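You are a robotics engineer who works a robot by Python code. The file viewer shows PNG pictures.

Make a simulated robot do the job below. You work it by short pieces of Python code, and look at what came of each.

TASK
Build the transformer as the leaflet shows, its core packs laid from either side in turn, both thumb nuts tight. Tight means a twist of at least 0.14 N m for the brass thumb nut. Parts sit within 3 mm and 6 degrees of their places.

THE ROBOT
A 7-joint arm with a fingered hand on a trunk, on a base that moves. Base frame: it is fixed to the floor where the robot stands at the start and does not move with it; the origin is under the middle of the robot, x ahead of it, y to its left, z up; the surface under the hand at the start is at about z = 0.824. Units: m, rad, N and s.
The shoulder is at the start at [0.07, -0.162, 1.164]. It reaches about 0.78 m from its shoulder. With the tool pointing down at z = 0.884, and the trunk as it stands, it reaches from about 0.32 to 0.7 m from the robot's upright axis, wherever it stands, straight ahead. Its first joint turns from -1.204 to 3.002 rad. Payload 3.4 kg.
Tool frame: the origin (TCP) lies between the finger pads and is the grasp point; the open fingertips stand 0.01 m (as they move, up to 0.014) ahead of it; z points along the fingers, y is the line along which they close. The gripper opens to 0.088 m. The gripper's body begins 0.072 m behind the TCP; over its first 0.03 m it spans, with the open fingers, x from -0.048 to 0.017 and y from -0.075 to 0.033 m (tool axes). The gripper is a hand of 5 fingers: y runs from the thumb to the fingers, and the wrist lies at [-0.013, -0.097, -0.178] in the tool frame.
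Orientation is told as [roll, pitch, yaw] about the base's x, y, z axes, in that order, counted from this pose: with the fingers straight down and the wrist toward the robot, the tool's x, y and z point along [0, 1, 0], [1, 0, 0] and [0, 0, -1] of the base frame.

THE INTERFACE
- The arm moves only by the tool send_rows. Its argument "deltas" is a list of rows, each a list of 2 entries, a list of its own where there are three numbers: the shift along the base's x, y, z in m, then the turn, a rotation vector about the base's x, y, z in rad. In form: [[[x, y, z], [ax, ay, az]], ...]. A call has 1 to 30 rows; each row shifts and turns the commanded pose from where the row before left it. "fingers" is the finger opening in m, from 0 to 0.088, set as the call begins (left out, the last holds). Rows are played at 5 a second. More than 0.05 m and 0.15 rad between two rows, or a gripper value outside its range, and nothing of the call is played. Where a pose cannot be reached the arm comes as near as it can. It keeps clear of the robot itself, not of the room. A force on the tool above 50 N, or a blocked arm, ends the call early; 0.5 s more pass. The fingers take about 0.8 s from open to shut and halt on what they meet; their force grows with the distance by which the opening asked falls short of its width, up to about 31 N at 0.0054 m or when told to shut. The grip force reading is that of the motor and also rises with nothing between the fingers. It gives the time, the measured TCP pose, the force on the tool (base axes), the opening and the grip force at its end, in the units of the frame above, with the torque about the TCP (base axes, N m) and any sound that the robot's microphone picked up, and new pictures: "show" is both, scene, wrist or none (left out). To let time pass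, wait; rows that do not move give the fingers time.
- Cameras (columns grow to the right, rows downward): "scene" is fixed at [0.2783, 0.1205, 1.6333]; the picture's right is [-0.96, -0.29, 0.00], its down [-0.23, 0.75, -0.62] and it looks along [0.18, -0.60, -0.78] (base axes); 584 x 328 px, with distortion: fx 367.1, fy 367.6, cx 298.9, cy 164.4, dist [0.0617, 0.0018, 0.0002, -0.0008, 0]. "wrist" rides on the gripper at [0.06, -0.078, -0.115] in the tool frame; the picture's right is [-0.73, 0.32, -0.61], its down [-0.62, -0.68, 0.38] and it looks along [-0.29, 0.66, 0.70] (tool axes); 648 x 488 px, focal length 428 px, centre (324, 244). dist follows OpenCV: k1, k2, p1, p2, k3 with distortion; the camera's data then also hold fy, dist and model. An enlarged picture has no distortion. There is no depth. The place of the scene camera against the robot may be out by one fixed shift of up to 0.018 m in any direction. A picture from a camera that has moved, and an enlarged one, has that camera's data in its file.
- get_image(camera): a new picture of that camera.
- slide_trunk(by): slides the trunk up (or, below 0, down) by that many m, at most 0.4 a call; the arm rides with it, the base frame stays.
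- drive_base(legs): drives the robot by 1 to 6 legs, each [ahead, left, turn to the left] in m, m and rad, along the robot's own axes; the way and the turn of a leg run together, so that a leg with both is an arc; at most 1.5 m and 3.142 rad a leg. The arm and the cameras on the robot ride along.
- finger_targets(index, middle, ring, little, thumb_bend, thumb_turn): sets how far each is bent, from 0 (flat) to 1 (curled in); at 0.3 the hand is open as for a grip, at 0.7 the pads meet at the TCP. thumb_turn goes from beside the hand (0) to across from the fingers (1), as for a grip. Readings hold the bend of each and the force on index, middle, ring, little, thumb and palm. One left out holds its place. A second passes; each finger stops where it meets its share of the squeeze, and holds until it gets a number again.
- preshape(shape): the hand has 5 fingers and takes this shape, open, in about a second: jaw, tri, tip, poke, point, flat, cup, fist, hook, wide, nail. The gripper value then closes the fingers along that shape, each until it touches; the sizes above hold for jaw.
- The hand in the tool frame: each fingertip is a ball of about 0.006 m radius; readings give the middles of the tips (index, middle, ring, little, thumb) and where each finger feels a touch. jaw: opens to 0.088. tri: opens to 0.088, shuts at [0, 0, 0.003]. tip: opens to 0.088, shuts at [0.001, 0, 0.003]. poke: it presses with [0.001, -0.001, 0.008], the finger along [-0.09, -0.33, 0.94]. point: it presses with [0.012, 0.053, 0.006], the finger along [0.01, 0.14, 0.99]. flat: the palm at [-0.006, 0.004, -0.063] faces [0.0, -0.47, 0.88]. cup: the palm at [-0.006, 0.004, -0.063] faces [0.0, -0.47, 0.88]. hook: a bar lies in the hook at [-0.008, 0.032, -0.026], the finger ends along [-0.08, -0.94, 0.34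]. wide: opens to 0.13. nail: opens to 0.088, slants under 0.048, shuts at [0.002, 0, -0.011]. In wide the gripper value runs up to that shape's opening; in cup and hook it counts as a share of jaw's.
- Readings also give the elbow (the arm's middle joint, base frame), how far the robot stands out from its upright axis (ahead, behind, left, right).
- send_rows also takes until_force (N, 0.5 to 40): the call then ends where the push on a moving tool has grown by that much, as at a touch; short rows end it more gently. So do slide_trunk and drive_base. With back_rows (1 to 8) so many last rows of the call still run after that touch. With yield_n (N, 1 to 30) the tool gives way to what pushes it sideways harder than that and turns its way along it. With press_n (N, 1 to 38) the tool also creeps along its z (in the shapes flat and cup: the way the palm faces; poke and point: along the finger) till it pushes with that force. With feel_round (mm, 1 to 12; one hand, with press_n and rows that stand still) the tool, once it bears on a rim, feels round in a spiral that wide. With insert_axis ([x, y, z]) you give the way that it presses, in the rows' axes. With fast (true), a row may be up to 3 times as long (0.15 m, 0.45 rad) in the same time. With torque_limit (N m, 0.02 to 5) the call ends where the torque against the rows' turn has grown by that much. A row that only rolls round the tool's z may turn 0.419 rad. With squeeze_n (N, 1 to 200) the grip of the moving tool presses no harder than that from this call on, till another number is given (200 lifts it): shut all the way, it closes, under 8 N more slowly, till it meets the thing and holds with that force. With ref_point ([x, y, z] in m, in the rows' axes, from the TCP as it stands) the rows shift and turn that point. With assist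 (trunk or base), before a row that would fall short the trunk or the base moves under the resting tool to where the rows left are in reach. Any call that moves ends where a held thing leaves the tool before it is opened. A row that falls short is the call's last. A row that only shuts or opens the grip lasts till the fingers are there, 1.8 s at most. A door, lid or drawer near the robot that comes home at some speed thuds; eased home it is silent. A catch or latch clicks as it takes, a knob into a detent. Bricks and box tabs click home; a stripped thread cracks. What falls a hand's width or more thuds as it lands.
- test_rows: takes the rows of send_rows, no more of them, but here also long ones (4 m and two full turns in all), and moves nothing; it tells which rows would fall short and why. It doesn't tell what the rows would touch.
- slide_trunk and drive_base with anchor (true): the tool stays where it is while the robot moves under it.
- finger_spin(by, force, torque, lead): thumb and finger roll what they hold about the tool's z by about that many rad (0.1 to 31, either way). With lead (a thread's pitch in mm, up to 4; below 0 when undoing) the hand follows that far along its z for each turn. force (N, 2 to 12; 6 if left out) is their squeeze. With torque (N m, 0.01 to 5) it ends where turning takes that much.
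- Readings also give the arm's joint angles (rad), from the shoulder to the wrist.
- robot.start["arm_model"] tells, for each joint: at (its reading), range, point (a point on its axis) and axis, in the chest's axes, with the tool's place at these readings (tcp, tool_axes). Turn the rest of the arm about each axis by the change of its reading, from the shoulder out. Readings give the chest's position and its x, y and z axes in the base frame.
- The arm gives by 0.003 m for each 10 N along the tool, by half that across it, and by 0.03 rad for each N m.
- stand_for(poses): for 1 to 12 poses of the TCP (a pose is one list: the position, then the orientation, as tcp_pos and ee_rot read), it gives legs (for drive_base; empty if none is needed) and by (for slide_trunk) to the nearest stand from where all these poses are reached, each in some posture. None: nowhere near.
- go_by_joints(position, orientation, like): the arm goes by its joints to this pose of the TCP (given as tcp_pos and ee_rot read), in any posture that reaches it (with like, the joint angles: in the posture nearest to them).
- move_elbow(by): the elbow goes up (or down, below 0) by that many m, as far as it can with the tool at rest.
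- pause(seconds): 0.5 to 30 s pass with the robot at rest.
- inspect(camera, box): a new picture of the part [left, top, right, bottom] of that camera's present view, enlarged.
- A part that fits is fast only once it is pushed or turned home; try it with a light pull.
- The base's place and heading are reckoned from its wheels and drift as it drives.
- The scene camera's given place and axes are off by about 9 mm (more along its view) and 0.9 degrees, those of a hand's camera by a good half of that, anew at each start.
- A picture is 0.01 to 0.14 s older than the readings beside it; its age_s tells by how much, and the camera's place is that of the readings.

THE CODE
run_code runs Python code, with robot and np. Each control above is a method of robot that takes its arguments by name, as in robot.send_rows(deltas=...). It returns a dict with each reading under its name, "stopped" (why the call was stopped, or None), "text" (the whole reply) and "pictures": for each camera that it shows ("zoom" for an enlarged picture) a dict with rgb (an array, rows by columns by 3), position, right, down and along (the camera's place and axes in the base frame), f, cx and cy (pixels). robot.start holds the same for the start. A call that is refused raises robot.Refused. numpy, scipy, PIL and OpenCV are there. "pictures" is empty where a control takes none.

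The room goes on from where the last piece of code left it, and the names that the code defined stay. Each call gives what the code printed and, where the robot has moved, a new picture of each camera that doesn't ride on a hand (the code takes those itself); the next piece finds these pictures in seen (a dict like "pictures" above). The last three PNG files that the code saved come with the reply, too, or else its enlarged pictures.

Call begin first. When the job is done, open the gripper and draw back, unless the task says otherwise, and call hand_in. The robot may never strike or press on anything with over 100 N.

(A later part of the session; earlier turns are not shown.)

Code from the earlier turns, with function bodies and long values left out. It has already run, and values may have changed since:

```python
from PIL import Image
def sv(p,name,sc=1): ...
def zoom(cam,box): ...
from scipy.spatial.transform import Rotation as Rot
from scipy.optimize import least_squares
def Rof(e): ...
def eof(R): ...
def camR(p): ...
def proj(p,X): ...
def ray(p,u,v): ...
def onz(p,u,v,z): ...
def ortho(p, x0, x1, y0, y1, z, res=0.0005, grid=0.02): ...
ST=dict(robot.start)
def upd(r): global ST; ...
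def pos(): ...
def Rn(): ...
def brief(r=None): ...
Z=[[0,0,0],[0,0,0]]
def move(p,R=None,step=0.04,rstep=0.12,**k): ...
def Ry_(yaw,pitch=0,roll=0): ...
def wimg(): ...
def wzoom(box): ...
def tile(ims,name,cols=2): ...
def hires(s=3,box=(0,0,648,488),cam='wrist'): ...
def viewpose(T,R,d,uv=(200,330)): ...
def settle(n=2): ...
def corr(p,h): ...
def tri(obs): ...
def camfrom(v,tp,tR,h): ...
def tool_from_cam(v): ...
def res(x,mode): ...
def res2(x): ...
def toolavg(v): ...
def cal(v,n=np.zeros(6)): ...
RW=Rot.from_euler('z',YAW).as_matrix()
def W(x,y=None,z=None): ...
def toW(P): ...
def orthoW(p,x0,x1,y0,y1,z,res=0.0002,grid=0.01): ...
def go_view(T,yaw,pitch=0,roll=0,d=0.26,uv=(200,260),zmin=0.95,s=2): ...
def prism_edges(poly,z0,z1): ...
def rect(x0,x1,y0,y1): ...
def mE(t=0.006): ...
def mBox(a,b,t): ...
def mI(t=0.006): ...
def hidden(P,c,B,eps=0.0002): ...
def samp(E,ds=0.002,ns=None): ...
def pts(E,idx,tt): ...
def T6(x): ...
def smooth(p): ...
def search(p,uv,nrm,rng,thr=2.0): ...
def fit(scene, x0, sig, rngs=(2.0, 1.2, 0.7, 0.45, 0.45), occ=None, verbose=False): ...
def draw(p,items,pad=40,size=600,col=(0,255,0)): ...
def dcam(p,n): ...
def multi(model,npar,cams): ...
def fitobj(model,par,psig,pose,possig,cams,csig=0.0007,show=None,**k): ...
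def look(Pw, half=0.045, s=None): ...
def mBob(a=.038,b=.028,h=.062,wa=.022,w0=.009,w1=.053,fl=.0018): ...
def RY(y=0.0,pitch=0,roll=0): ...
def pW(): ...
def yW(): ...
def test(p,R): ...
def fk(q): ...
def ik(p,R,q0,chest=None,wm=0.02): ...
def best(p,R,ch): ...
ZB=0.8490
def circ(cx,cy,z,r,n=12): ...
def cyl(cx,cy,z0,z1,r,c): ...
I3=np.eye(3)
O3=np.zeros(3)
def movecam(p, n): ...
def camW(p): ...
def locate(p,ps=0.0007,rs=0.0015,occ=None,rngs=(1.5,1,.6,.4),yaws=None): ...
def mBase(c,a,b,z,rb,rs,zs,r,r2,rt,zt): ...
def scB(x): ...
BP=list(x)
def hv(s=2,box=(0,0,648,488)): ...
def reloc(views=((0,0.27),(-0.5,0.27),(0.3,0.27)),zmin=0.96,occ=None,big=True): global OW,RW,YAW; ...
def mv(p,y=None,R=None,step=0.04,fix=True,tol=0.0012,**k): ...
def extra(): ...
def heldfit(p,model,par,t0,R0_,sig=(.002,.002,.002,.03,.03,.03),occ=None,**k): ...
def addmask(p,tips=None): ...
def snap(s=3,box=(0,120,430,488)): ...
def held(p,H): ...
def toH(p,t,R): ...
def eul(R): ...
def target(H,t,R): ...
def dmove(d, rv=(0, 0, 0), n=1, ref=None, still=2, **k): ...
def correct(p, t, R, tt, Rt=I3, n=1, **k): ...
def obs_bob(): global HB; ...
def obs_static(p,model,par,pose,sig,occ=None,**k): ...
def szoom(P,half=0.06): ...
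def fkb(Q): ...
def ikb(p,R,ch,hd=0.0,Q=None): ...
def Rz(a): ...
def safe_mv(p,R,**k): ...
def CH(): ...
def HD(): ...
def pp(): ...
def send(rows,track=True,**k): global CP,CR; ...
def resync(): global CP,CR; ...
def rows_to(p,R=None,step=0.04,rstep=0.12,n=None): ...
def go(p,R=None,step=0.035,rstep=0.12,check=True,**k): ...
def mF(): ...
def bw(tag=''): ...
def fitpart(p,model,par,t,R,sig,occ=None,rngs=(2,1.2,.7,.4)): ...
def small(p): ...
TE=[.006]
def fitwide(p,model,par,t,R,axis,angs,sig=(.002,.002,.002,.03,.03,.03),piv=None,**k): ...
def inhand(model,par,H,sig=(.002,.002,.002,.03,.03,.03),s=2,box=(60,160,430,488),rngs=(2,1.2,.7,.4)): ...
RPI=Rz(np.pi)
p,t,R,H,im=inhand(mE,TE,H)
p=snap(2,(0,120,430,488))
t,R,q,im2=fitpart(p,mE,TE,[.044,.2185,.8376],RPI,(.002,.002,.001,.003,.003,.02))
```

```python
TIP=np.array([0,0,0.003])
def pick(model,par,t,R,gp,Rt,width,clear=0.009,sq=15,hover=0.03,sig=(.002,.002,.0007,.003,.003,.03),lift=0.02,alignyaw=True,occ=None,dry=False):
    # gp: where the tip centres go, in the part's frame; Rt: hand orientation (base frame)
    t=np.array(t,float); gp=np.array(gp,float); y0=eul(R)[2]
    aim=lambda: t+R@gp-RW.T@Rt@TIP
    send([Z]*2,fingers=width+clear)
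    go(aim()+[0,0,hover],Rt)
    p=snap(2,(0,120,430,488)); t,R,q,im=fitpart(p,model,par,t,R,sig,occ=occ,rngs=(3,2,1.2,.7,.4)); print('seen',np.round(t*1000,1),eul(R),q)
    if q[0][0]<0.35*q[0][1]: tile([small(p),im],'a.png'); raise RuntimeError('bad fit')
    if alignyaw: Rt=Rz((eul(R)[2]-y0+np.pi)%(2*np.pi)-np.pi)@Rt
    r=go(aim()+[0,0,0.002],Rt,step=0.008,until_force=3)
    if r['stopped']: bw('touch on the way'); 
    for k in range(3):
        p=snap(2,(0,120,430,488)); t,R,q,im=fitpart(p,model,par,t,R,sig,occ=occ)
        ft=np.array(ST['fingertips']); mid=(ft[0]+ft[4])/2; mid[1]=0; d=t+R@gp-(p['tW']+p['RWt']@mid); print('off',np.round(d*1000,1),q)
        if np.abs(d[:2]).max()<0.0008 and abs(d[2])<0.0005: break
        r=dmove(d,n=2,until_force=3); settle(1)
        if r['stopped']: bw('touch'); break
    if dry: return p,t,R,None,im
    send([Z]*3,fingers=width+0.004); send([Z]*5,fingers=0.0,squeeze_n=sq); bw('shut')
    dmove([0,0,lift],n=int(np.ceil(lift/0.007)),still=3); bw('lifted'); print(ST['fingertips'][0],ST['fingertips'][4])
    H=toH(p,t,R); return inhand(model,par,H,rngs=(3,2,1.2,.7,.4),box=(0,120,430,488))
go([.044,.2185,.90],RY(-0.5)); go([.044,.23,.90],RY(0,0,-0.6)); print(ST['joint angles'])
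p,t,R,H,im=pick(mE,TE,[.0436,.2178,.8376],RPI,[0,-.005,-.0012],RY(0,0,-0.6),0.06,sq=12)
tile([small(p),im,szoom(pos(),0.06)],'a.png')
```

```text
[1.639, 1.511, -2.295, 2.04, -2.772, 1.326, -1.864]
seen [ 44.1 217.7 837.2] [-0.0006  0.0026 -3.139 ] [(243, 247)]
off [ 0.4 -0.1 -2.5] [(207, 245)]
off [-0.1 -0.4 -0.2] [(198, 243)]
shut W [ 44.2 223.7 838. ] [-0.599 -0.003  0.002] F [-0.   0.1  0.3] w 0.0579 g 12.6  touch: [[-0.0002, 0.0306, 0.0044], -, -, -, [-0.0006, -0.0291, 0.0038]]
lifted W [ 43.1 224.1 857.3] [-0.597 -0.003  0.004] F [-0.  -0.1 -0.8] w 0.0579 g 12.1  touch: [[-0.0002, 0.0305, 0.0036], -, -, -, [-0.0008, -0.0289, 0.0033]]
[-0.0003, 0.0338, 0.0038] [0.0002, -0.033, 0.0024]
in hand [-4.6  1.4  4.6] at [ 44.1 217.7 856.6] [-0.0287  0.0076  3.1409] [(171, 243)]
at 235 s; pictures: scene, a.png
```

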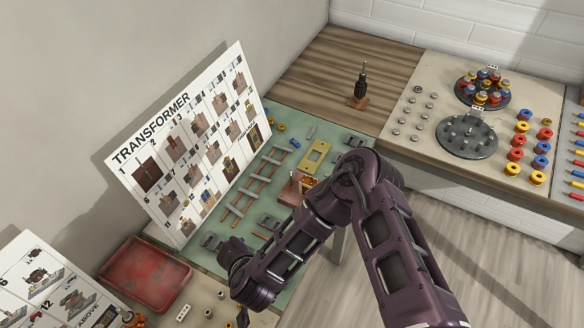

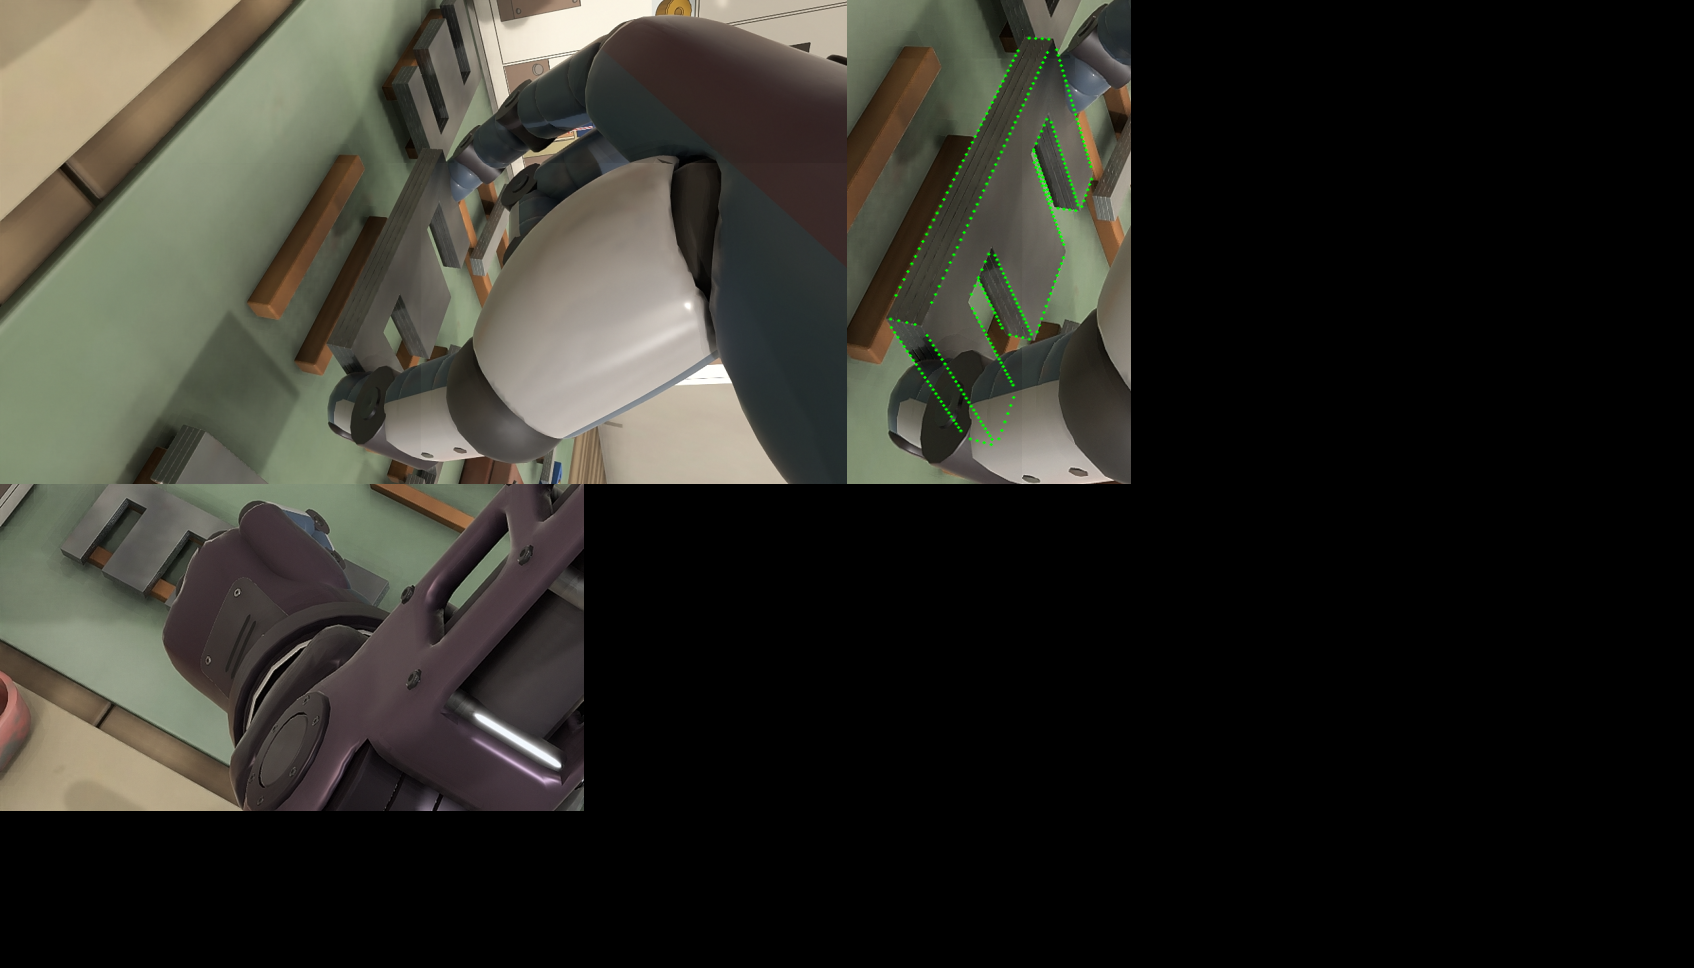

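```python
ZBOB=0.840
def mBobIn(z0=ZB):
    a,b,h,wa,w0,w1,fl=.0383,.0285,.061,.0213,.0085,.0525,.0018; lo=z0-ZBOB+0.0005; E=[]
    for s in(-1,1):
        y=s*b/2
        E+=[((-a/2,y,lo),(-a/2,y,h)),((a/2,y,lo),(a/2,y,h)),((-a/2,y,h),(a/2,y,h)),((-wa/2,y,lo),(-wa/2,y,w1)),((wa/2,y,lo),(wa/2,y,w1)),((-wa/2,y,w1),(wa/2,y,w1))]
        y=s*(b/2-fl); E+=[((-a/2,y,lo),(-a/2,y,h)),((a/2,y,lo),(a/2,y,h)),((-a/2,y,h),(a/2,y,h))]
    for x in(-a/2,a/2): E.append(((x,-b/2,h),(x,b/2,h)))
    return np.array(E),np.array([(-a/2,a/2,-b/2,b/2,0,h)])
XB=np.array([-0.0003,0.0,ZBOB,0,0,0.006])
STACK=[]   # (edges, boxes, t, R) of the packs laid so far
def ztop(): return ZB+0.006*max([0]+[int(round((s[2][2]-ZB)/0.006)) for s in STACK])
def obs(model=None,par=None,H=None,pose=None,s=3,box=(0,120,430,488),sig=(.002,.002,.002,.03,.03,.03),rngs=(2,1.2,.7,.45,.3),size=800,bsig=0.0004,zl=None):
    # one picture: camera, bobbin and one part fitted together
    p=snap(s,box); Eb,Bb=mBase(p['position'],*BP); Eo,Bo=mBobIn(zl or ZB)
    if model: Em,Bm=model(*par); t0,R0_=held(p,H) if H is not None else (np.array(pose[0],float),pose[1])
    def part(x,c):
        if H is not None: t,R=held(c,H)
        else: t,R=t0,R0_
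        return t+x[12:15],Rot.from_rotvec(x[15:18]).as_matrix()@R
    def sc(x):
        c=movecam(p,x[:6]); L=[(c,Eb,Bb,O3,I3),(c,Eo,Bo,*T6(XB+x[6:12]))]
        if model: L.append((c,Em,Bm,*part(x,c)))
        return L
    occ=[(Bo,*T6(XB))]+[(s_[1],s_[2],s_[3]) for s_ in STACK]
    sg=np.r_[[.0006]*3,[.0015]*3,bsig,bsig,.0002,.002,.002,.01,sig if model else [0]*6]
    x=np.zeros(18)
    x,q=fit2(sc,x,sg,rngs,extra=[(s_[1],s_[2],s_[3]) for s_ in STACK])
    L=sc(x); c=L[0][0]; xb=XB+x[6:12]
    print('cam',np.round(x[:3]*1000,1),'bob',np.round(xb[:2]*1000,2),np.round(xb[5],3),q,end=' ')
    items=[l[1:] for l in L[1:]]; im=draw(c,items,size=size,pad=30)
    if not model: print(); return c,xb,im
    t,R=L[2][3:]; print('part',np.round(t*1000,2),eul(R))
    return c,t,R,toH(c,t,R),xb,im
def fit2(scene,x0,sig,rngs,extra=()):
    # like fit, but the items of the scene hide each other
    x0=np.array(x0,float); sig=np.array(sig,float); free=sig>0; x=x0.copy()
    for rg in rngs:
        M=[]; L=scene(x)
        for p,E,B,t,R in L:
            idx,tt=samp(E); P=pts(E,idx,tt); Pw=P@R.T+t; vis=np.ones(len(P),bool)
            for (B2,t2,R2) in [l[2:] for l in L]+list(extra): vis&=~hidden((Pw-t2)@R2,(p['position']-t2)@R2,B2)
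            uv=proj(p,Pw); d=proj(p,(P+(E[idx,1]-E[idx,0])*0.01)@R.T+t)-uv; d/=np.linalg.norm(d,axis=1)[:,None]+1e-12; n=np.stack([-d[:,1],d[:,0]],1)
            pxmm=p['f']/np.linalg.norm(Pw.mean(0)-p['position'])/1000
            s,ok,g=search(p,uv,n,max(2,np.ceil(rg*pxmm))); m=p['mask']
            vis&=(uv[:,0]>3)&(uv[:,1]>3)&(uv[:,0]<m.shape[1]-3)&(uv[:,1]<m.shape[0]-3)&((Pw-p['position'])@p['along']>0.02)
            vis&=~m[np.clip(uv[:,1].astype(int),0,m.shape[0]-1),np.clip(uv[:,0].astype(int),0,m.shape[1]-1)]; ok&=vis
            M.append((idx[ok],tt[ok],(uv+s[:,None]*n)[ok],n[ok],pxmm,np.minimum(1,np.sqrt(g[ok]/12)),vis.sum()))
        sc=max(0.1,rg/4)
        def ed(xx): return [((proj(p,pts(E,m[0],m[1])@R.T+t)-m[2])*m[3]).sum(1)/m[4] if len(m[0]) else np.zeros(0) for (p,E,B,t,R),m in zip(scene(xx),M)]
        w=np.concatenate([m[5] for m in M])
        def f(y):
            xx=x.copy(); xx[free]=y; e=np.concatenate(ed(xx))/sc
            return np.r_[0.5*w*np.sign(e)*np.sqrt(np.log1p(e**2)),(y-x0[free])/sig[free]]
        x[free]=least_squares(f,x[free],x_scale=sig[free],max_nfev=30).x
    return x,[(int((np.abs(a)<0.2).sum()),int(m[6])) for a,m in zip(ed(x),M)]
def goheld(H,t,R,**k):
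    tp,Rt=target(H,t,R); return go(tp,RW@Rt,**k)
goheld(H,[.044,.21,.90],RPI,step=0.02); p,t,R,H,im=inhand(mE,TE,H)
goheld(H,[0,.06,.89],RPI,step=0.025); goheld(H,[0,.042,.860],RPI,step=0.015); bw(); print(ST['joint angles'])
p,t,R,H,xb,im=obs(mE,TE,H); Image.fromarray(im).save('a.png')
```

```text
in hand [-4.4  1.6  4.8] at [ 45.4 209.9 901.2] [-0.0059 -0.0246 -3.1202] [(167, 243)]
 W [ -0.3  49.6 861.6] [-0.634 -0.014 -0.021] F [ 0.1  0.2 -1.5] w 0.0596 g 11.9  touch: [[0.0002, 0.0307, 0.0043], -, -, -, [0.0, -0.0288, 0.0028]]
[1.445, 1.998, -2.039, 1.894, -2.827, 0.878, -2.222]
cam [0.5 0.1 0.7] bob [-0.19 -0.1 ] 0.01 [(41, 57), (16, 39), (174, 176)] part [  0.61  42.37 861.5 ] [0.0007 0.0151 3.1317]
at 240 s; pictures: scene, a.png
```

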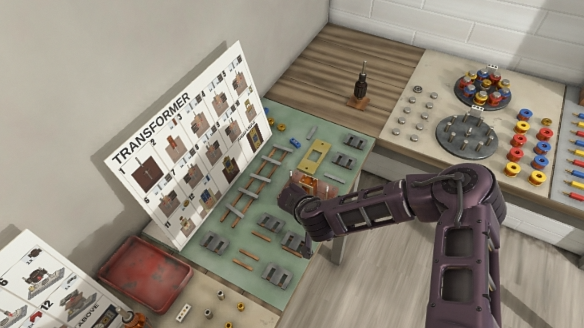

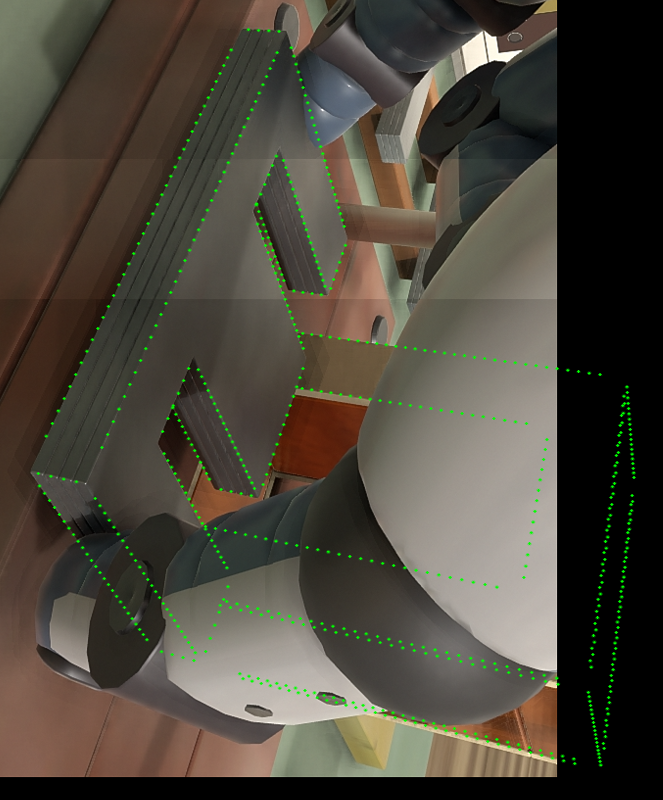

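```python
def servo(model,par,H,tt,Rt,tol=(.0003,.001,.0005),rtol=0.012,n=4,follow=0.0,gain=1.0,**k):
    for i in range(n+1):
        p,t,R,H,xb,im=obs(model,par,H,**k)
        g=np.array(tt,float)+[follow*xb[0],0,0]; e=g-t; rv=Rot.from_matrix(Rt@R.T).as_rotvec()
        if ((np.abs(e)<tol).all() and np.abs(rv).max()<rtol) or i==n: break
        rv=np.where(np.abs(rv)>rtol*0.5,rv,0)
        dmove(e*gain,rv,n=int(max(1,np.ceil(np.linalg.norm(e)/0.004),np.ceil(np.linalg.norm(rv)/0.05))),ref=t-p['tW'],until_force=3)
        if ST['stopped']: bw('contact in servo')
        settle(1)
    return p,t,R,H,xb,im
p,t,R,H,xb,im=servo(mE,TE,H,[0,.0362,.857],RPI,follow=1); bw()
a=look([0.008,0.015,0.855],0.018)
tile([im,a],'a.png')
```

```text
cam [0.5 0.1 0.7] bob [-0.2 -0.1] 0.01 [(41, 57), (16, 39), (175, 176)] part [  0.61  42.37 861.5 ] [0.0006 0.0152 3.1317]
cam [ 0.1 -0.9 -0.2] bob [-0.25  0.15] 0.003 [(38, 55), (8, 18), (173, 174)] part [ -0.9   36.81 855.89] [ 0.0083 -0.0005  3.1412]
cam [ 0.5 -0.   0.2] bob [-0.07 -0.05] 0.011 [(47, 66), (10, 19), (174, 174)] part [ -0.32  36.09 857.34] [-0.0022 -0.0037  3.1389]
 W [ -2.   42.5 858.1] [-0.63   0.006 -0.012] F [-0.3  0.3 -0.6] w 0.0595 g 12.1  touch: [[0.0004, 0.0304, 0.004], -, -, -, [0.0002, -0.0292, 0.0029]]
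at 242 s; pictures: scene, a.png
```

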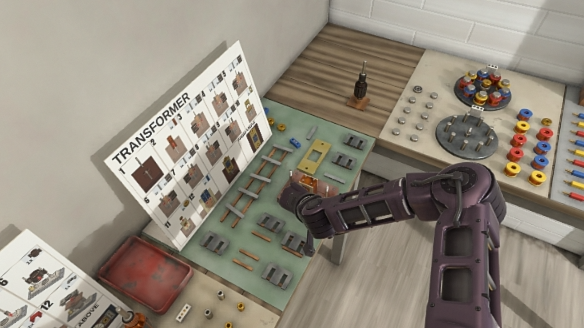

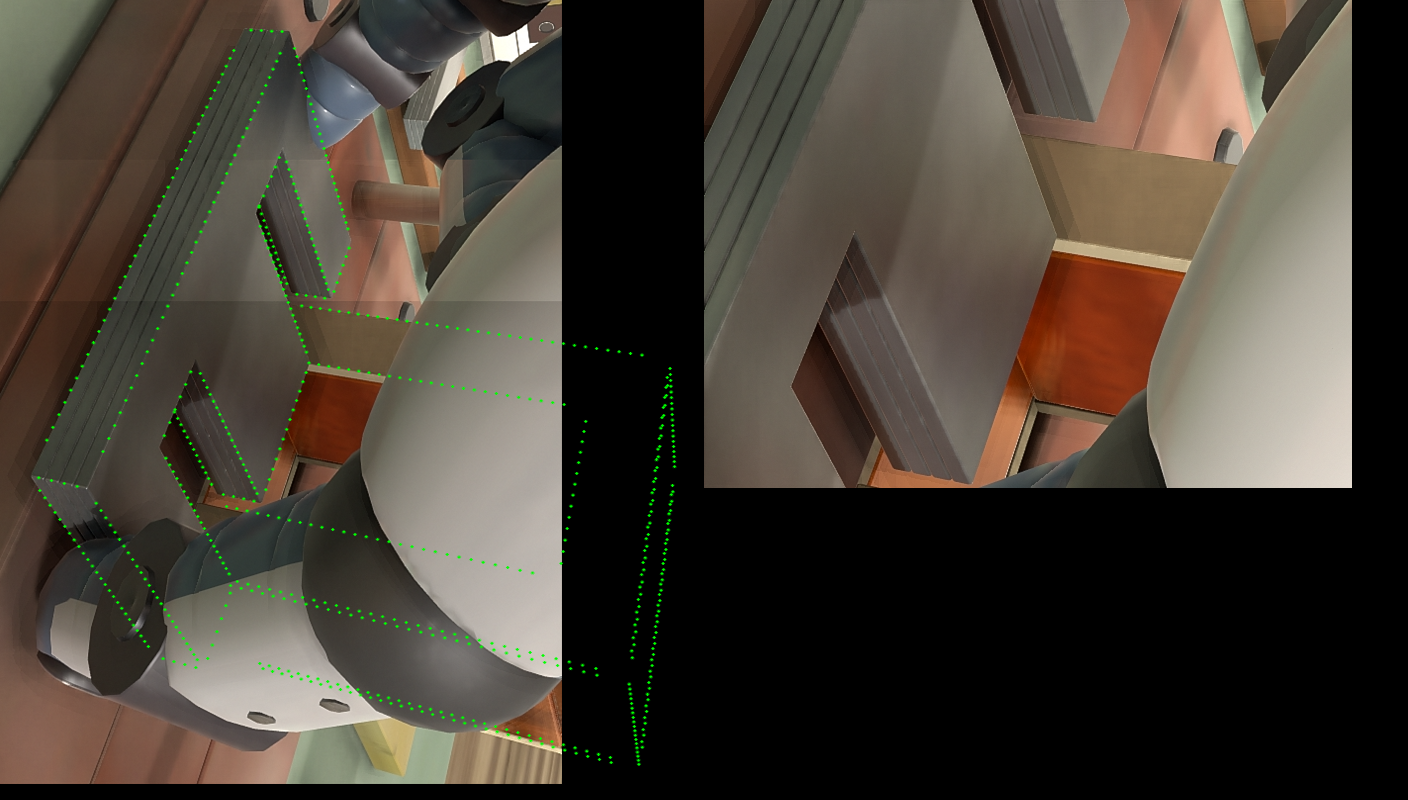

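```python
dmove([0,-0.006,0],n=4,until_force=2); settle(2); bw()
p,t,R,H,xb,im=obs(mE,TE,H)
if t[1]<0.0325:
    dmove([xb[0]-t[0],-0.011,0],n=6,until_force=2); settle(2); bw()
    p,t,R,H,xb,im=obs(mE,TE,H)
a=look([0.008,0.015,0.855],0.018)
tile([im,a],'a.png')
```

```text
W [ -1.1  36.3 857.9] [-0.631  0.005 -0.013] F [ 0.3  0.1 -0.9] w 0.0576 g 12.4  touch: [[-0.0003, 0.0309, 0.0037], -, -, -, [-0.0001, -0.0288, 0.0031]]
cam [ 0.4 -0.2  0.2] bob [-0.25  0.04] 0.01 [(55, 78), (10, 11), (159, 159)] part [  0.06  30.02 857.32] [-0.0124  0.0012  3.1285]
 W [ -1.4  26.5 858.8] [-0.631  0.005 -0.014] F [ 0.1 -0.1 -0.7] w 0.0577 g 12.0  touch: [[0.0002, 0.0314, 0.0043], -, -, -, [0.0, -0.0286, 0.0031]]
cam [ 0.7 -0.3  0.5] bob [-0.27  0.18] 0.013 [(69, 94), (22, 22), (125, 128)] part [  0.09  19.19 857.84] [-0.0155 -0.0061  3.132 ]
at 246 s; pictures: scene, a.png
```

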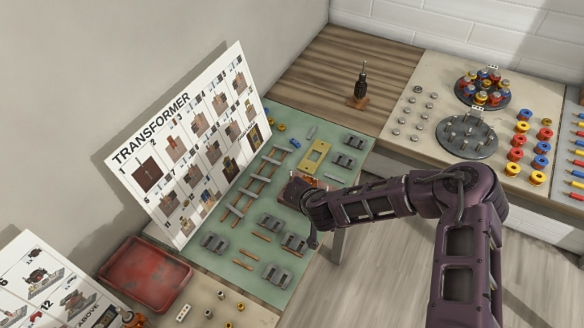

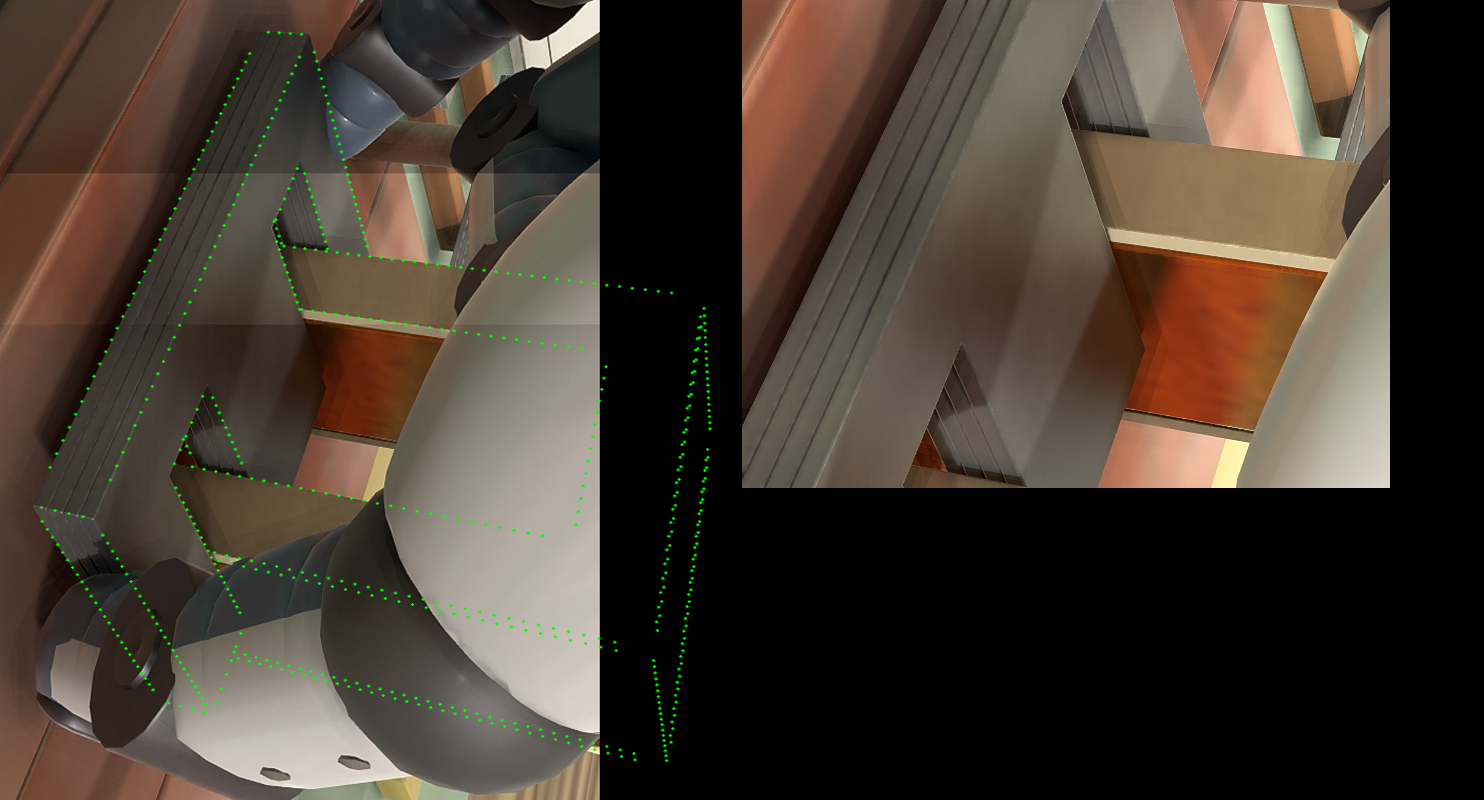

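```python
dmove([0,0,-0.004],n=4,until_force=2); settle(2); bw()
p,t,R,H,xb,im=obs(mE,TE,H)
send([Z]*4,fingers=0.069); bw()
dmove([0,0.027,0.002],n=3); bw()
send([Z]*4,fingers=0.034); print(ST['fingertips'])
p,t,R,_,xb,im=obs(mE,TE,pose=([0,t[1],ZB+.006],RPI),sig=(.002,.002,.0003,.002,.002,.03))
def tipsW(p): return np.array([p['tW']+p['RWt']@np.array(ST['fingertips'][i]) for i in(0,4)])
print(np.round(tipsW(p)*1000,1))
tile([small(p),im],'a.png')
```

```text
W [ -1.2  26.6 859. ] [-0.631  0.005 -0.014] F [-0.1 -0.3 -0.1] w 0.0575 g 11.6  touch: [[0.0008, 0.0306, 0.0046], -, -, -, [-0.0002, -0.0286, 0.0028]]
cam [ 0.7 -0.3  0.6] bob [-0.26  0.17] 0.012 [(67, 95), (22, 22), (121, 123)] part [  0.45  19.68 857.62] [-0.0235 -0.0145 -3.1396]
 W [ -1.7  26.4 858.4] [-0.631  0.005 -0.014] F [-0.1 -0.1 -0.1] w 0.0705 g 0.1 
 W [ -1.5  52.8 858.8] [-0.632  0.003 -0.005] F [-0.3  0.3 -0.3] w 0.0721 g 0.0 
[[-0.0002, 0.0226, 0.0033], [-0.0067, -0.0028, -0.0389], [-0.0212, -0.0055, -0.0451], [-0.0308, -0.0077, -0.0518], [0.0001, -0.0227, 0.0017]]
cam [ 0.5 -0.2  1. ] bob [-0.15  0.19] 0.001 [(30, 36), (50, 60), (124, 138)] part [ -0.35  20.01 854.82] [0.0001 0.0014 3.1297]
[[ 21.8  50.2 858. ]
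 [-23.5  51.6 859.3]]
at 252 s; pictures: scene, a.png
```

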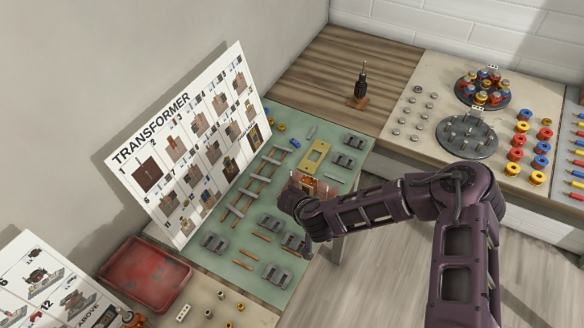

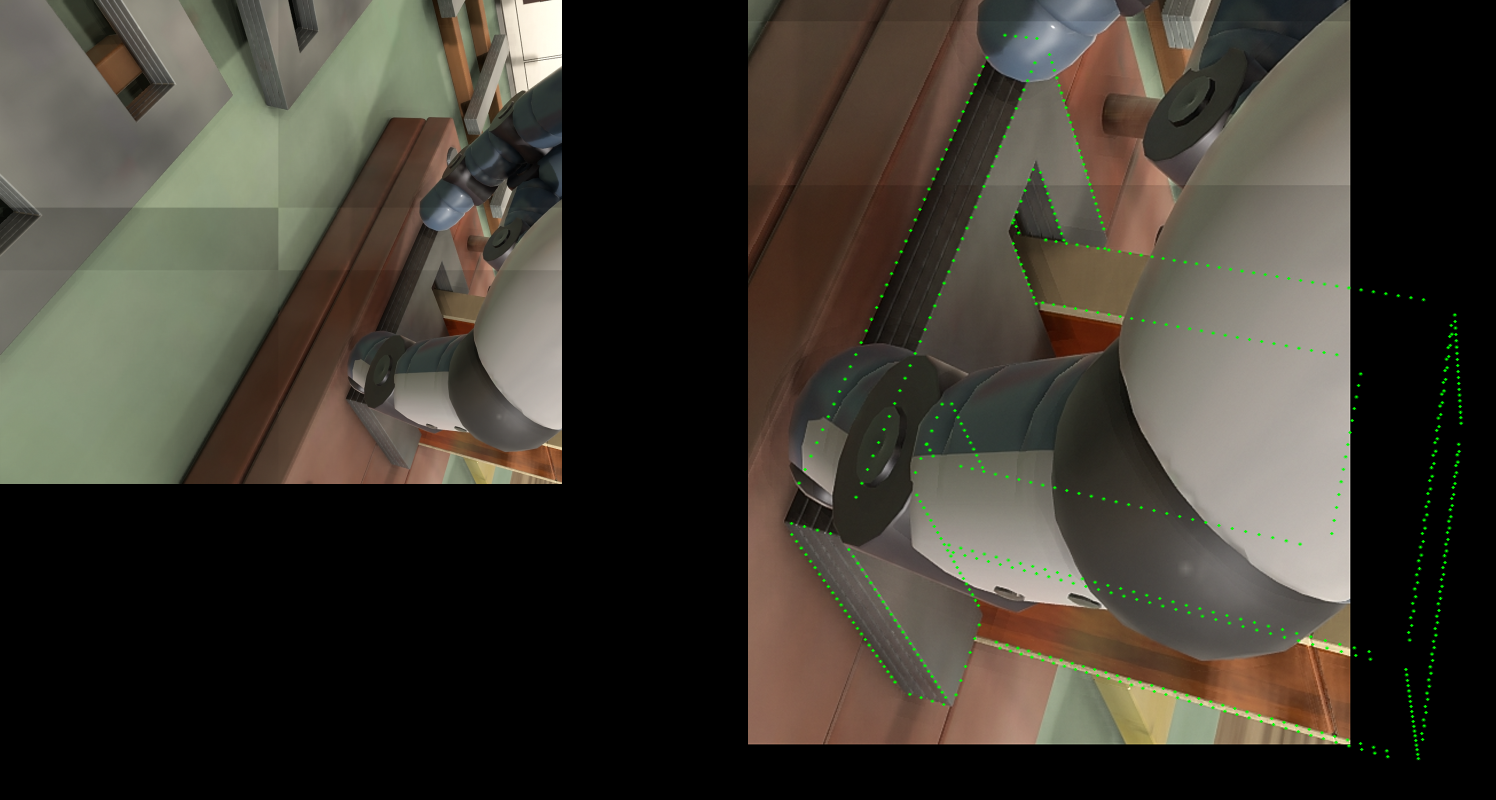

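```python
dmove([0.0008,0,-0.0018]); bw()
dmove([0,-0.014,0],n=7,until_force=3); print(ST['stopped']); settle(2); bw()
p,t,R,_,xb,im=obs(mE,TE,pose=([0,0.012,ZB+.006],RPI),sig=(.002,.003,.0003,.002,.002,.03),rngs=(4,2.5,1.5,.8,.45,.3)); print(np.round(tipsW(p)*1000,1))
tile([im],'a.png',1)
```

```text
W [ -0.1  52.6 859.7] [-0.632  0.003 -0.005] F [-0.5 -0.1 -0.2] w 0.0343 g 0.0 
None
 W [ -1.1  37.4 858.3] [-0.632  0.003 -0.005] F [-0.1 -0.1  0.2] w 0.0343 g 0.1 
cam [ 0.6 -0.   1.1] bob [-0.01 -0.12] 0.014 [(51, 62), (20, 30), (102, 118)] part [ -0.74   8.43 855.02] [0.0001 0.0011 3.1395]
[[ 22.1  35.1 856.7]
 [-23.2  36.5 857.9]]
at 256 s; pictures: scene, a.png
```

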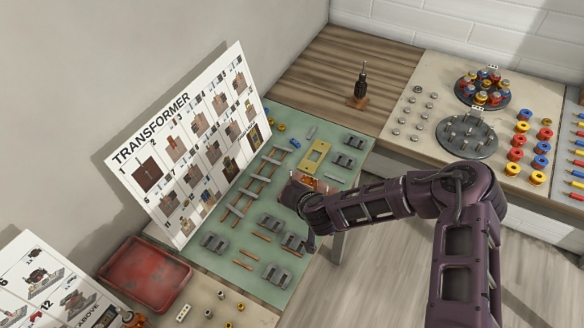

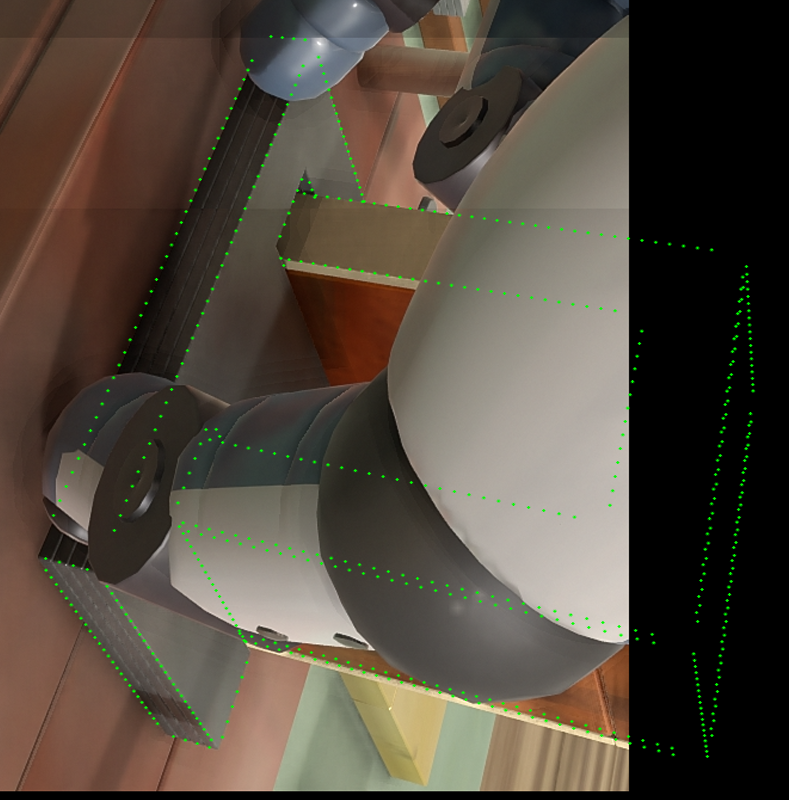

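```python
dmove([0,-0.0033,0],n=3,until_force=3); print(ST['stopped']); settle(2); bw()
p,t,R,_,xb,im=obs(mE,TE,pose=([0,0.005,ZB+.006],RPI),sig=(.002,.003,.0003,.002,.002,.03)); print(np.round(tipsW(p)*1000,1))
dmove([0,0.02,0.01],n=2); go([0,.07,.93],RY(0,0,-0.4)); go([0.0,.03,.97],RY(0))
go([-0.02,-.015,.95],RY(0))
p,t,R,_,xb,im2=obs(mE,TE,pose=(t,R),sig=(.002,.003,.0005,.002,.002,.03),box=(0,160,430,488))
tile([im,im2],'a.png',2)
```

```text
None
 W [ -0.5  35.1 858.7] [-0.632  0.003 -0.005] F [-0.4  0.1  0.3] w 0.0347 g 0.1 
cam [ 0.2 -0.5  0.3] bob [-0.35  0.25] 0.001 [(53, 66), (22, 24), (98, 110)] part [ -0.44   5.48 854.93] [0.0003 0.0009 3.1409]
[[ 21.9  32.3 856.3]
 [-23.9  33.3 857.6]]
cam [ 1.2 -0.1  0.1] bob [-0.41  0.3 ] 0.007 [(305, 400), (269, 280), (141, 147)] part [ -0.17   5.72 854.26] [-0.0003  0.0013 -3.1404]
at 263 s; pictures: scene, a.png
```

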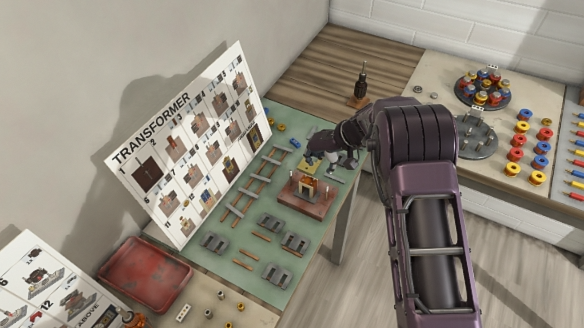

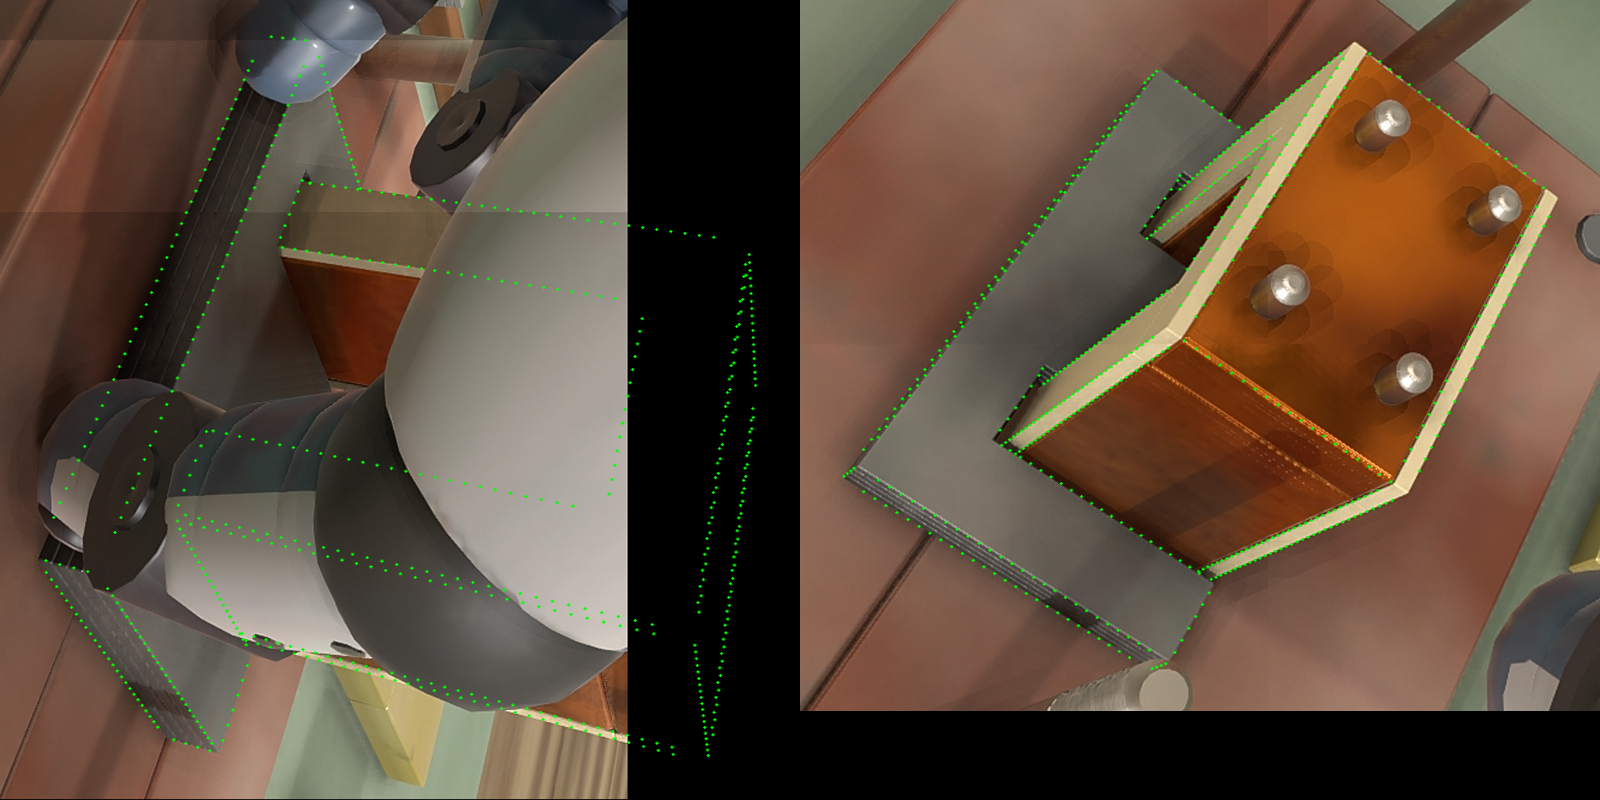

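```python
STACK.append((*mE(),np.array([t[0],t[1],ZB+.006]),Rz(np.pi))); XB[:2]=[-.0003,.0002]; XB[5]=.005
def pick(model,par,t,R,gp,Rt,width,clear=0.009,sq=12,hover=0.03,sig=(.002,.002,.0007,.003,.003,.03),lift=0.02,alignyaw=True,occ=None,flat=False,minq=0.3):
    t=np.array(t,float); gp=np.array(gp,float); y0=eul(R)[2]
    aim=lambda: t+R@gp-RW.T@Rt@TIP
    send([Z]*2,fingers=width+clear)
    go(aim()+[0,0,hover],Rt)
    p=snap(2,(0,120,430,488)); t,R,q,im=fitpart(p,model,par,t,R,sig,occ=occ,rngs=(3,2,1.2,.7,.4)); print('seen',np.round(t*1000,1),eul(R),q)
    if q[0][0]<minq*q[0][1]: tile([small(p),im],'a.png'); raise RuntimeError('bad fit')
    if alignyaw: Rt=Rz((eul(R)[2]-y0+np.pi)%(2*np.pi)-np.pi)@Rt
    r=go(aim()+[0,0,0.003],Rt,step=0.008,until_force=3)
    if r['stopped']: bw('touch on the way')
    settle(1)
    for k in range(4):
        p=snap(2,(0,120,430,488)); t,R,q,im=fitpart(p,model,par,t,R,sig,occ=occ)
        ft=np.array(ST['fingertips']); mid=(ft[0]+ft[4])/2; mid[1]=0; d=t+R@gp-(p['tW']+p['RWt']@mid); print('off',np.round(d*1000,1),q)
        if flat: d[2]=0
        if (np.abs(d[:2]).max()<0.0007 and abs(d[2])<0.0005) or k==3: break
        r=dmove(d,n=2,until_force=3); settle(1)
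        if r['stopped']: bw('touch'); break
    if flat:
        r=dmove([0,0,-0.006],n=6,until_force=1.5); settle(2); bw('down' if r['stopped'] else 'NO TOUCH')
        p=snap(2,(0,120,430,488)); t,R,q,im=fitpart(p,model,par,t,R,sig,occ=occ); print('tips-top',np.round((tipsW(p)-t)*1000,1).tolist())
    send([Z]*3,fingers=width+0.004); send([Z]*5,fingers=0.0,squeeze_n=sq); bw('shut')
    dmove([0,0,lift],n=int(np.ceil(lift/0.007)),still=3); bw('lifted'); print(ST['fingertips'][0],ST['fingertips'][4])
    H=toH(p,t,R); return inhand(model,par,H,rngs=(3,2,1.2,.7,.4),box=(0,120,430,488))
go([-.037,-.086,.93],RY(0,0,0.2))
p,t,R,H,im=pick(mI,TE,[-.0372,-.0862,.8315],Rz(0.008),[0,0,.0008],RY(0.008,0,0.2),0.06,sq=10,flat=True)
tile([small(p),im,szoom(pos(),0.05)],'a.png',3)
```

```text
UNREACH [-0.037 -0.087  0.865] would fall short: row 1, 2 (row 1: joint 6 at its end (1 is at the shoulder); short by 0.016 m and 0.0 rad; the last pose is in reach with the trunk moved by -0.1 m; with assist the robot looks for a place from which the rows are in reach)
Traceback (most recent call last):
  File "code63", line 28, in <module>
    p,t,R,H,im=pick(mI,TE,[-.0372,-.0862,.8315],Rz(0.008),[0,0,.0008],RY(0.008,0,0.2),0.06,sq=10,flat=True)
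               ~~~~^^^^^^^^^^^^^^^^^^^^^^^^^^^^^^^^^^^^^^^^^^^^^^^^^^^^^^^^^^^^^^^^^^^^^^^^^^^^^^^^^^^^^^^^
  File "code63", line 7, in pick
    go(aim()+[0,0,hover],Rt)
    ~~^^^^^^^^^^^^^^^^^^^^^^
  File "code52", line 25, in go
    if 'every row' not in s: print('UNREACH',np.round(p,3),s); raise RuntimeError('unreachable')
                                                               ^^^^^^^^^^^^^^^^^^^^^^^^^^^^^^^^^
RuntimeError: unreachable
at 266 s; pictures: scene
```

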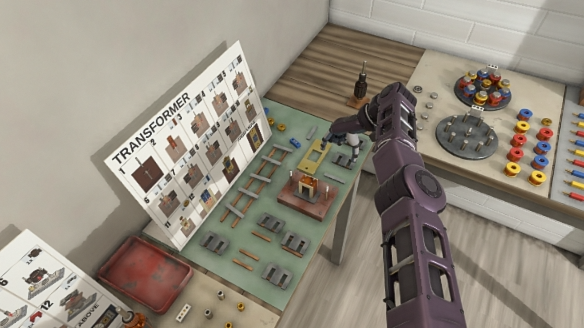

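```python
r=upd(robot.slide_trunk(by=-0.08,anchor=True)); resync(); print(r['stopped'],ST['chest position'],ST['joint angles'])
for l in (0.2,0.1,0): print(l,test(W(-.037,-.086,.834),RY(0,0,l)), round(ikb(W(-.037,-.086,.834),RY(0,0,l),CH(),HD())[1],2), round(ikb(W(0,-.02,.858),RY(0,0,l),CH(),HD())[1],2))
```

```text
None [0.0337, 0.2036, 1.0817] [0.136, 1.778, -2.108, 0.391, -2.063, -1.414, -1.306]
0.2 every row is in reach -1.0 0.49
0.1 every row is in reach 0.38 0.56
0 every row is in reach 0.53 0.53
at 269 s; pictures: scene
```

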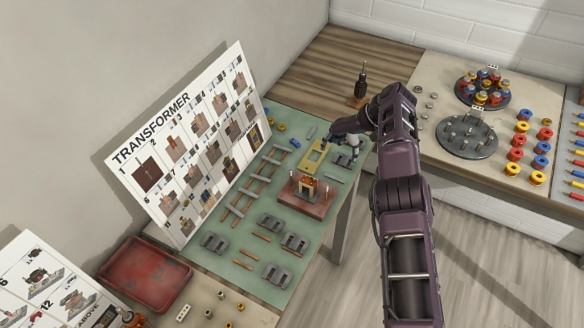

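```python
go([-.037,-.07,.93],RY(0,0,0.1)); print(ST['joint angles'],ST['elbow'])
p,t,R,H,im=pick(mI,TE,[-.0372,-.0862,.8315],Rz(0.008),[0,0,.0008],RY(0.008,0,0.1),0.06,sq=10,flat=True); print(ST['joint angles'])
tile([small(p),im,szoom(pos(),0.05)],'a.png',3)
```

```text
[-0.103, 2.021, -1.749, 0.915, -2.135, -1.14, -1.567] [0.2394, -0.2002, 1.1922]
seen [-36.7 -87.3 830.5] [ 0.0001 -0.0005  0.0079] [(106, 114)]
off [ 1.1 -1.3 -3.8] [(104, 114)]
off [ 0.3 -0.6 -2.6] [(106, 114)]
down W [-35.2 -87.3 832.1] [ 0.097 -0.     0.008] F [-0.1 -0.2  0. ] w 0.0692 g 0.0 
tips-top [[41.6, 0.9, -0.9], [-41.7, -0.3, 1.2]]
shut W [-36.  -87.8 834.9] [0.097 0.002 0.01 ] F [-0.  -0.2  1.9] w 0.0566 g 10.0  touch: [[0.001, 0.0303, 0.0039], -, -, -, [0.0001, -0.03, 0.0034]]
lifted W [-35.8 -89.  853.5] [0.097 0.    0.01 ] F [-0.2 -0.2 -0.4] w 0.0467 g 10.1  touch: [[0.0016, 0.0251, 0.0045], -, -, -, [-0.0048, -0.0326, 0.0087]]
[0.0014, 0.0291, 0.003] [0.0001, -0.0295, 0.0032]
in hand [ 0.2 -0.2  3.6] at [-35.8 -88.4 849.4] [-0.0121 -0.0225  0.0036] [(72, 114)]
[-0.065, 1.763, -1.829, 0.66, -2.07, -1.141, -1.578]
at 282 s; pictures: scene
```

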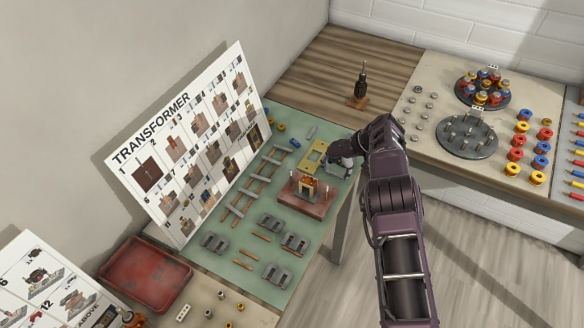

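```python
p=snap(2,(0,120,430,488)); tile([small(p),szoom(pos(),0.04)],'b.png',2); settle(2); bw(); print(ST['fingertips'])
```

```text
W [-35.8 -89.  853.4] [0.097 0.    0.01 ] F [-0.1  0.  -0.2] w 0.0467 g 10.5  touch: [[-0.0003, 0.0257, 0.0036], -, -, -, [-0.005, -0.0335, 0.0096]]
[[-0.0002, 0.0304, 0.0029], [-0.0072, -0.002, -0.0494], [-0.0205, -0.0029, -0.0547], [-0.0306, -0.0051, -0.0595], [0.0001, -0.0295, 0.0032]]
at 282 s; pictures: scene, b.png
```

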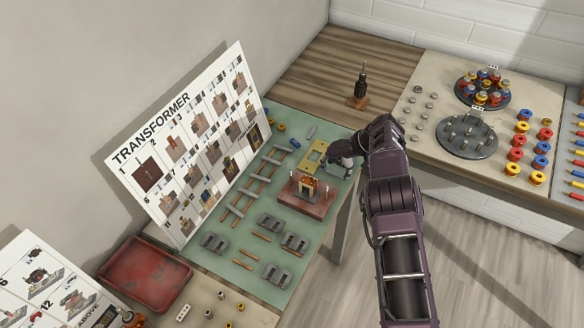

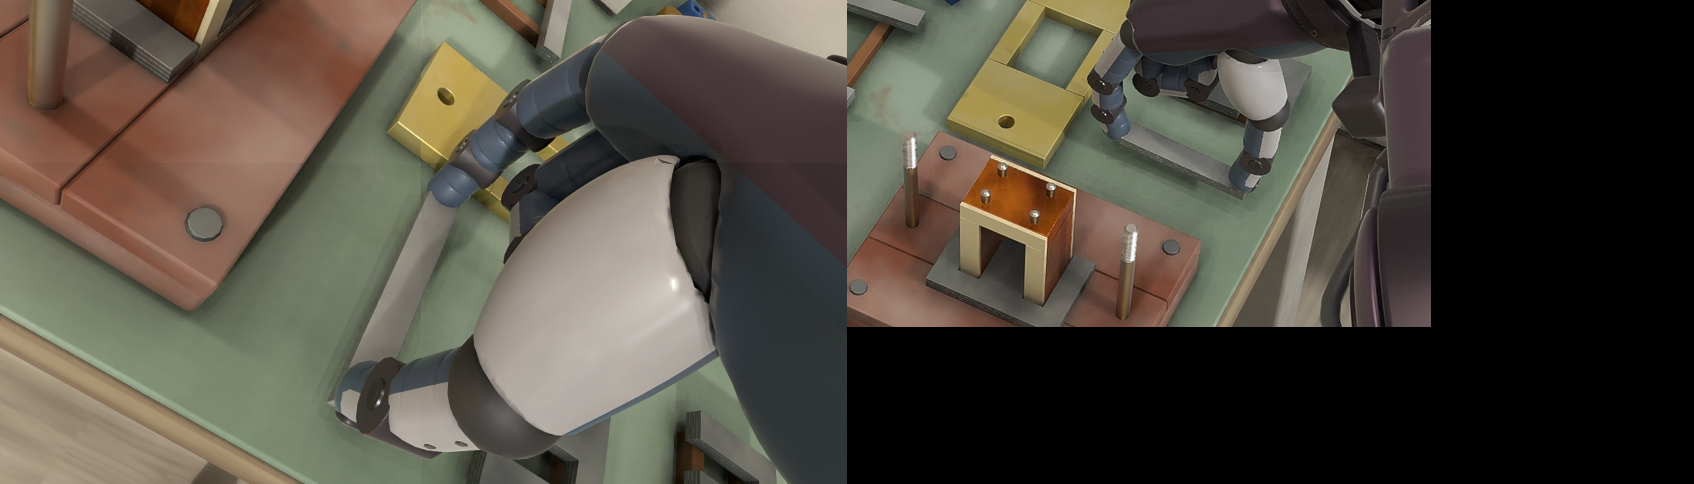

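```python
dmove([0,0,-0.02],n=10,until_force=1.5); settle(2); bw(); print(ST['fingertips'])
a=szoom(pos(),0.03)
send([Z]*5,fingers=0.072); bw(); dmove([0,0,0.025],n=3)
p=snap(2,(0,120,430,488)); t,R,q,im=fitpart(p,mI,TE,[-.040,-.088,.831],I3,(.004,.004,.0007,.003,.003,.1),rngs=(6,4,2,1.2,.7,.4)); print(np.round(t*1000,1),eul(R),q)
tile([a,im],'a.png',2)
```

```text
W [-36.7 -87.8 838.5] [ 0.097 -0.     0.008] F [0.  0.1 0.2] w 0.0463 g 10.3  touch: [[0.0008, 0.0261, 0.0038], -, -, -, [-0.0053, -0.033, 0.0082]]
[[0.0012, 0.03, 0.0033], [-0.0072, -0.002, -0.0494], [-0.0205, -0.0029, -0.0547], [-0.0306, -0.0051, -0.0595], [0.0001, -0.0295, 0.0032]]
 W [-36.7 -87.8 838.6] [0.097 0.    0.01 ] F [-0.  -0.1  0.1] w 0.0703 g 0.0 
[-39.6 -87.3 829.6] [ 0.0001 -0.0003  0.0289] [(107, 114)]
at 289 s; pictures: scene, a.png
```

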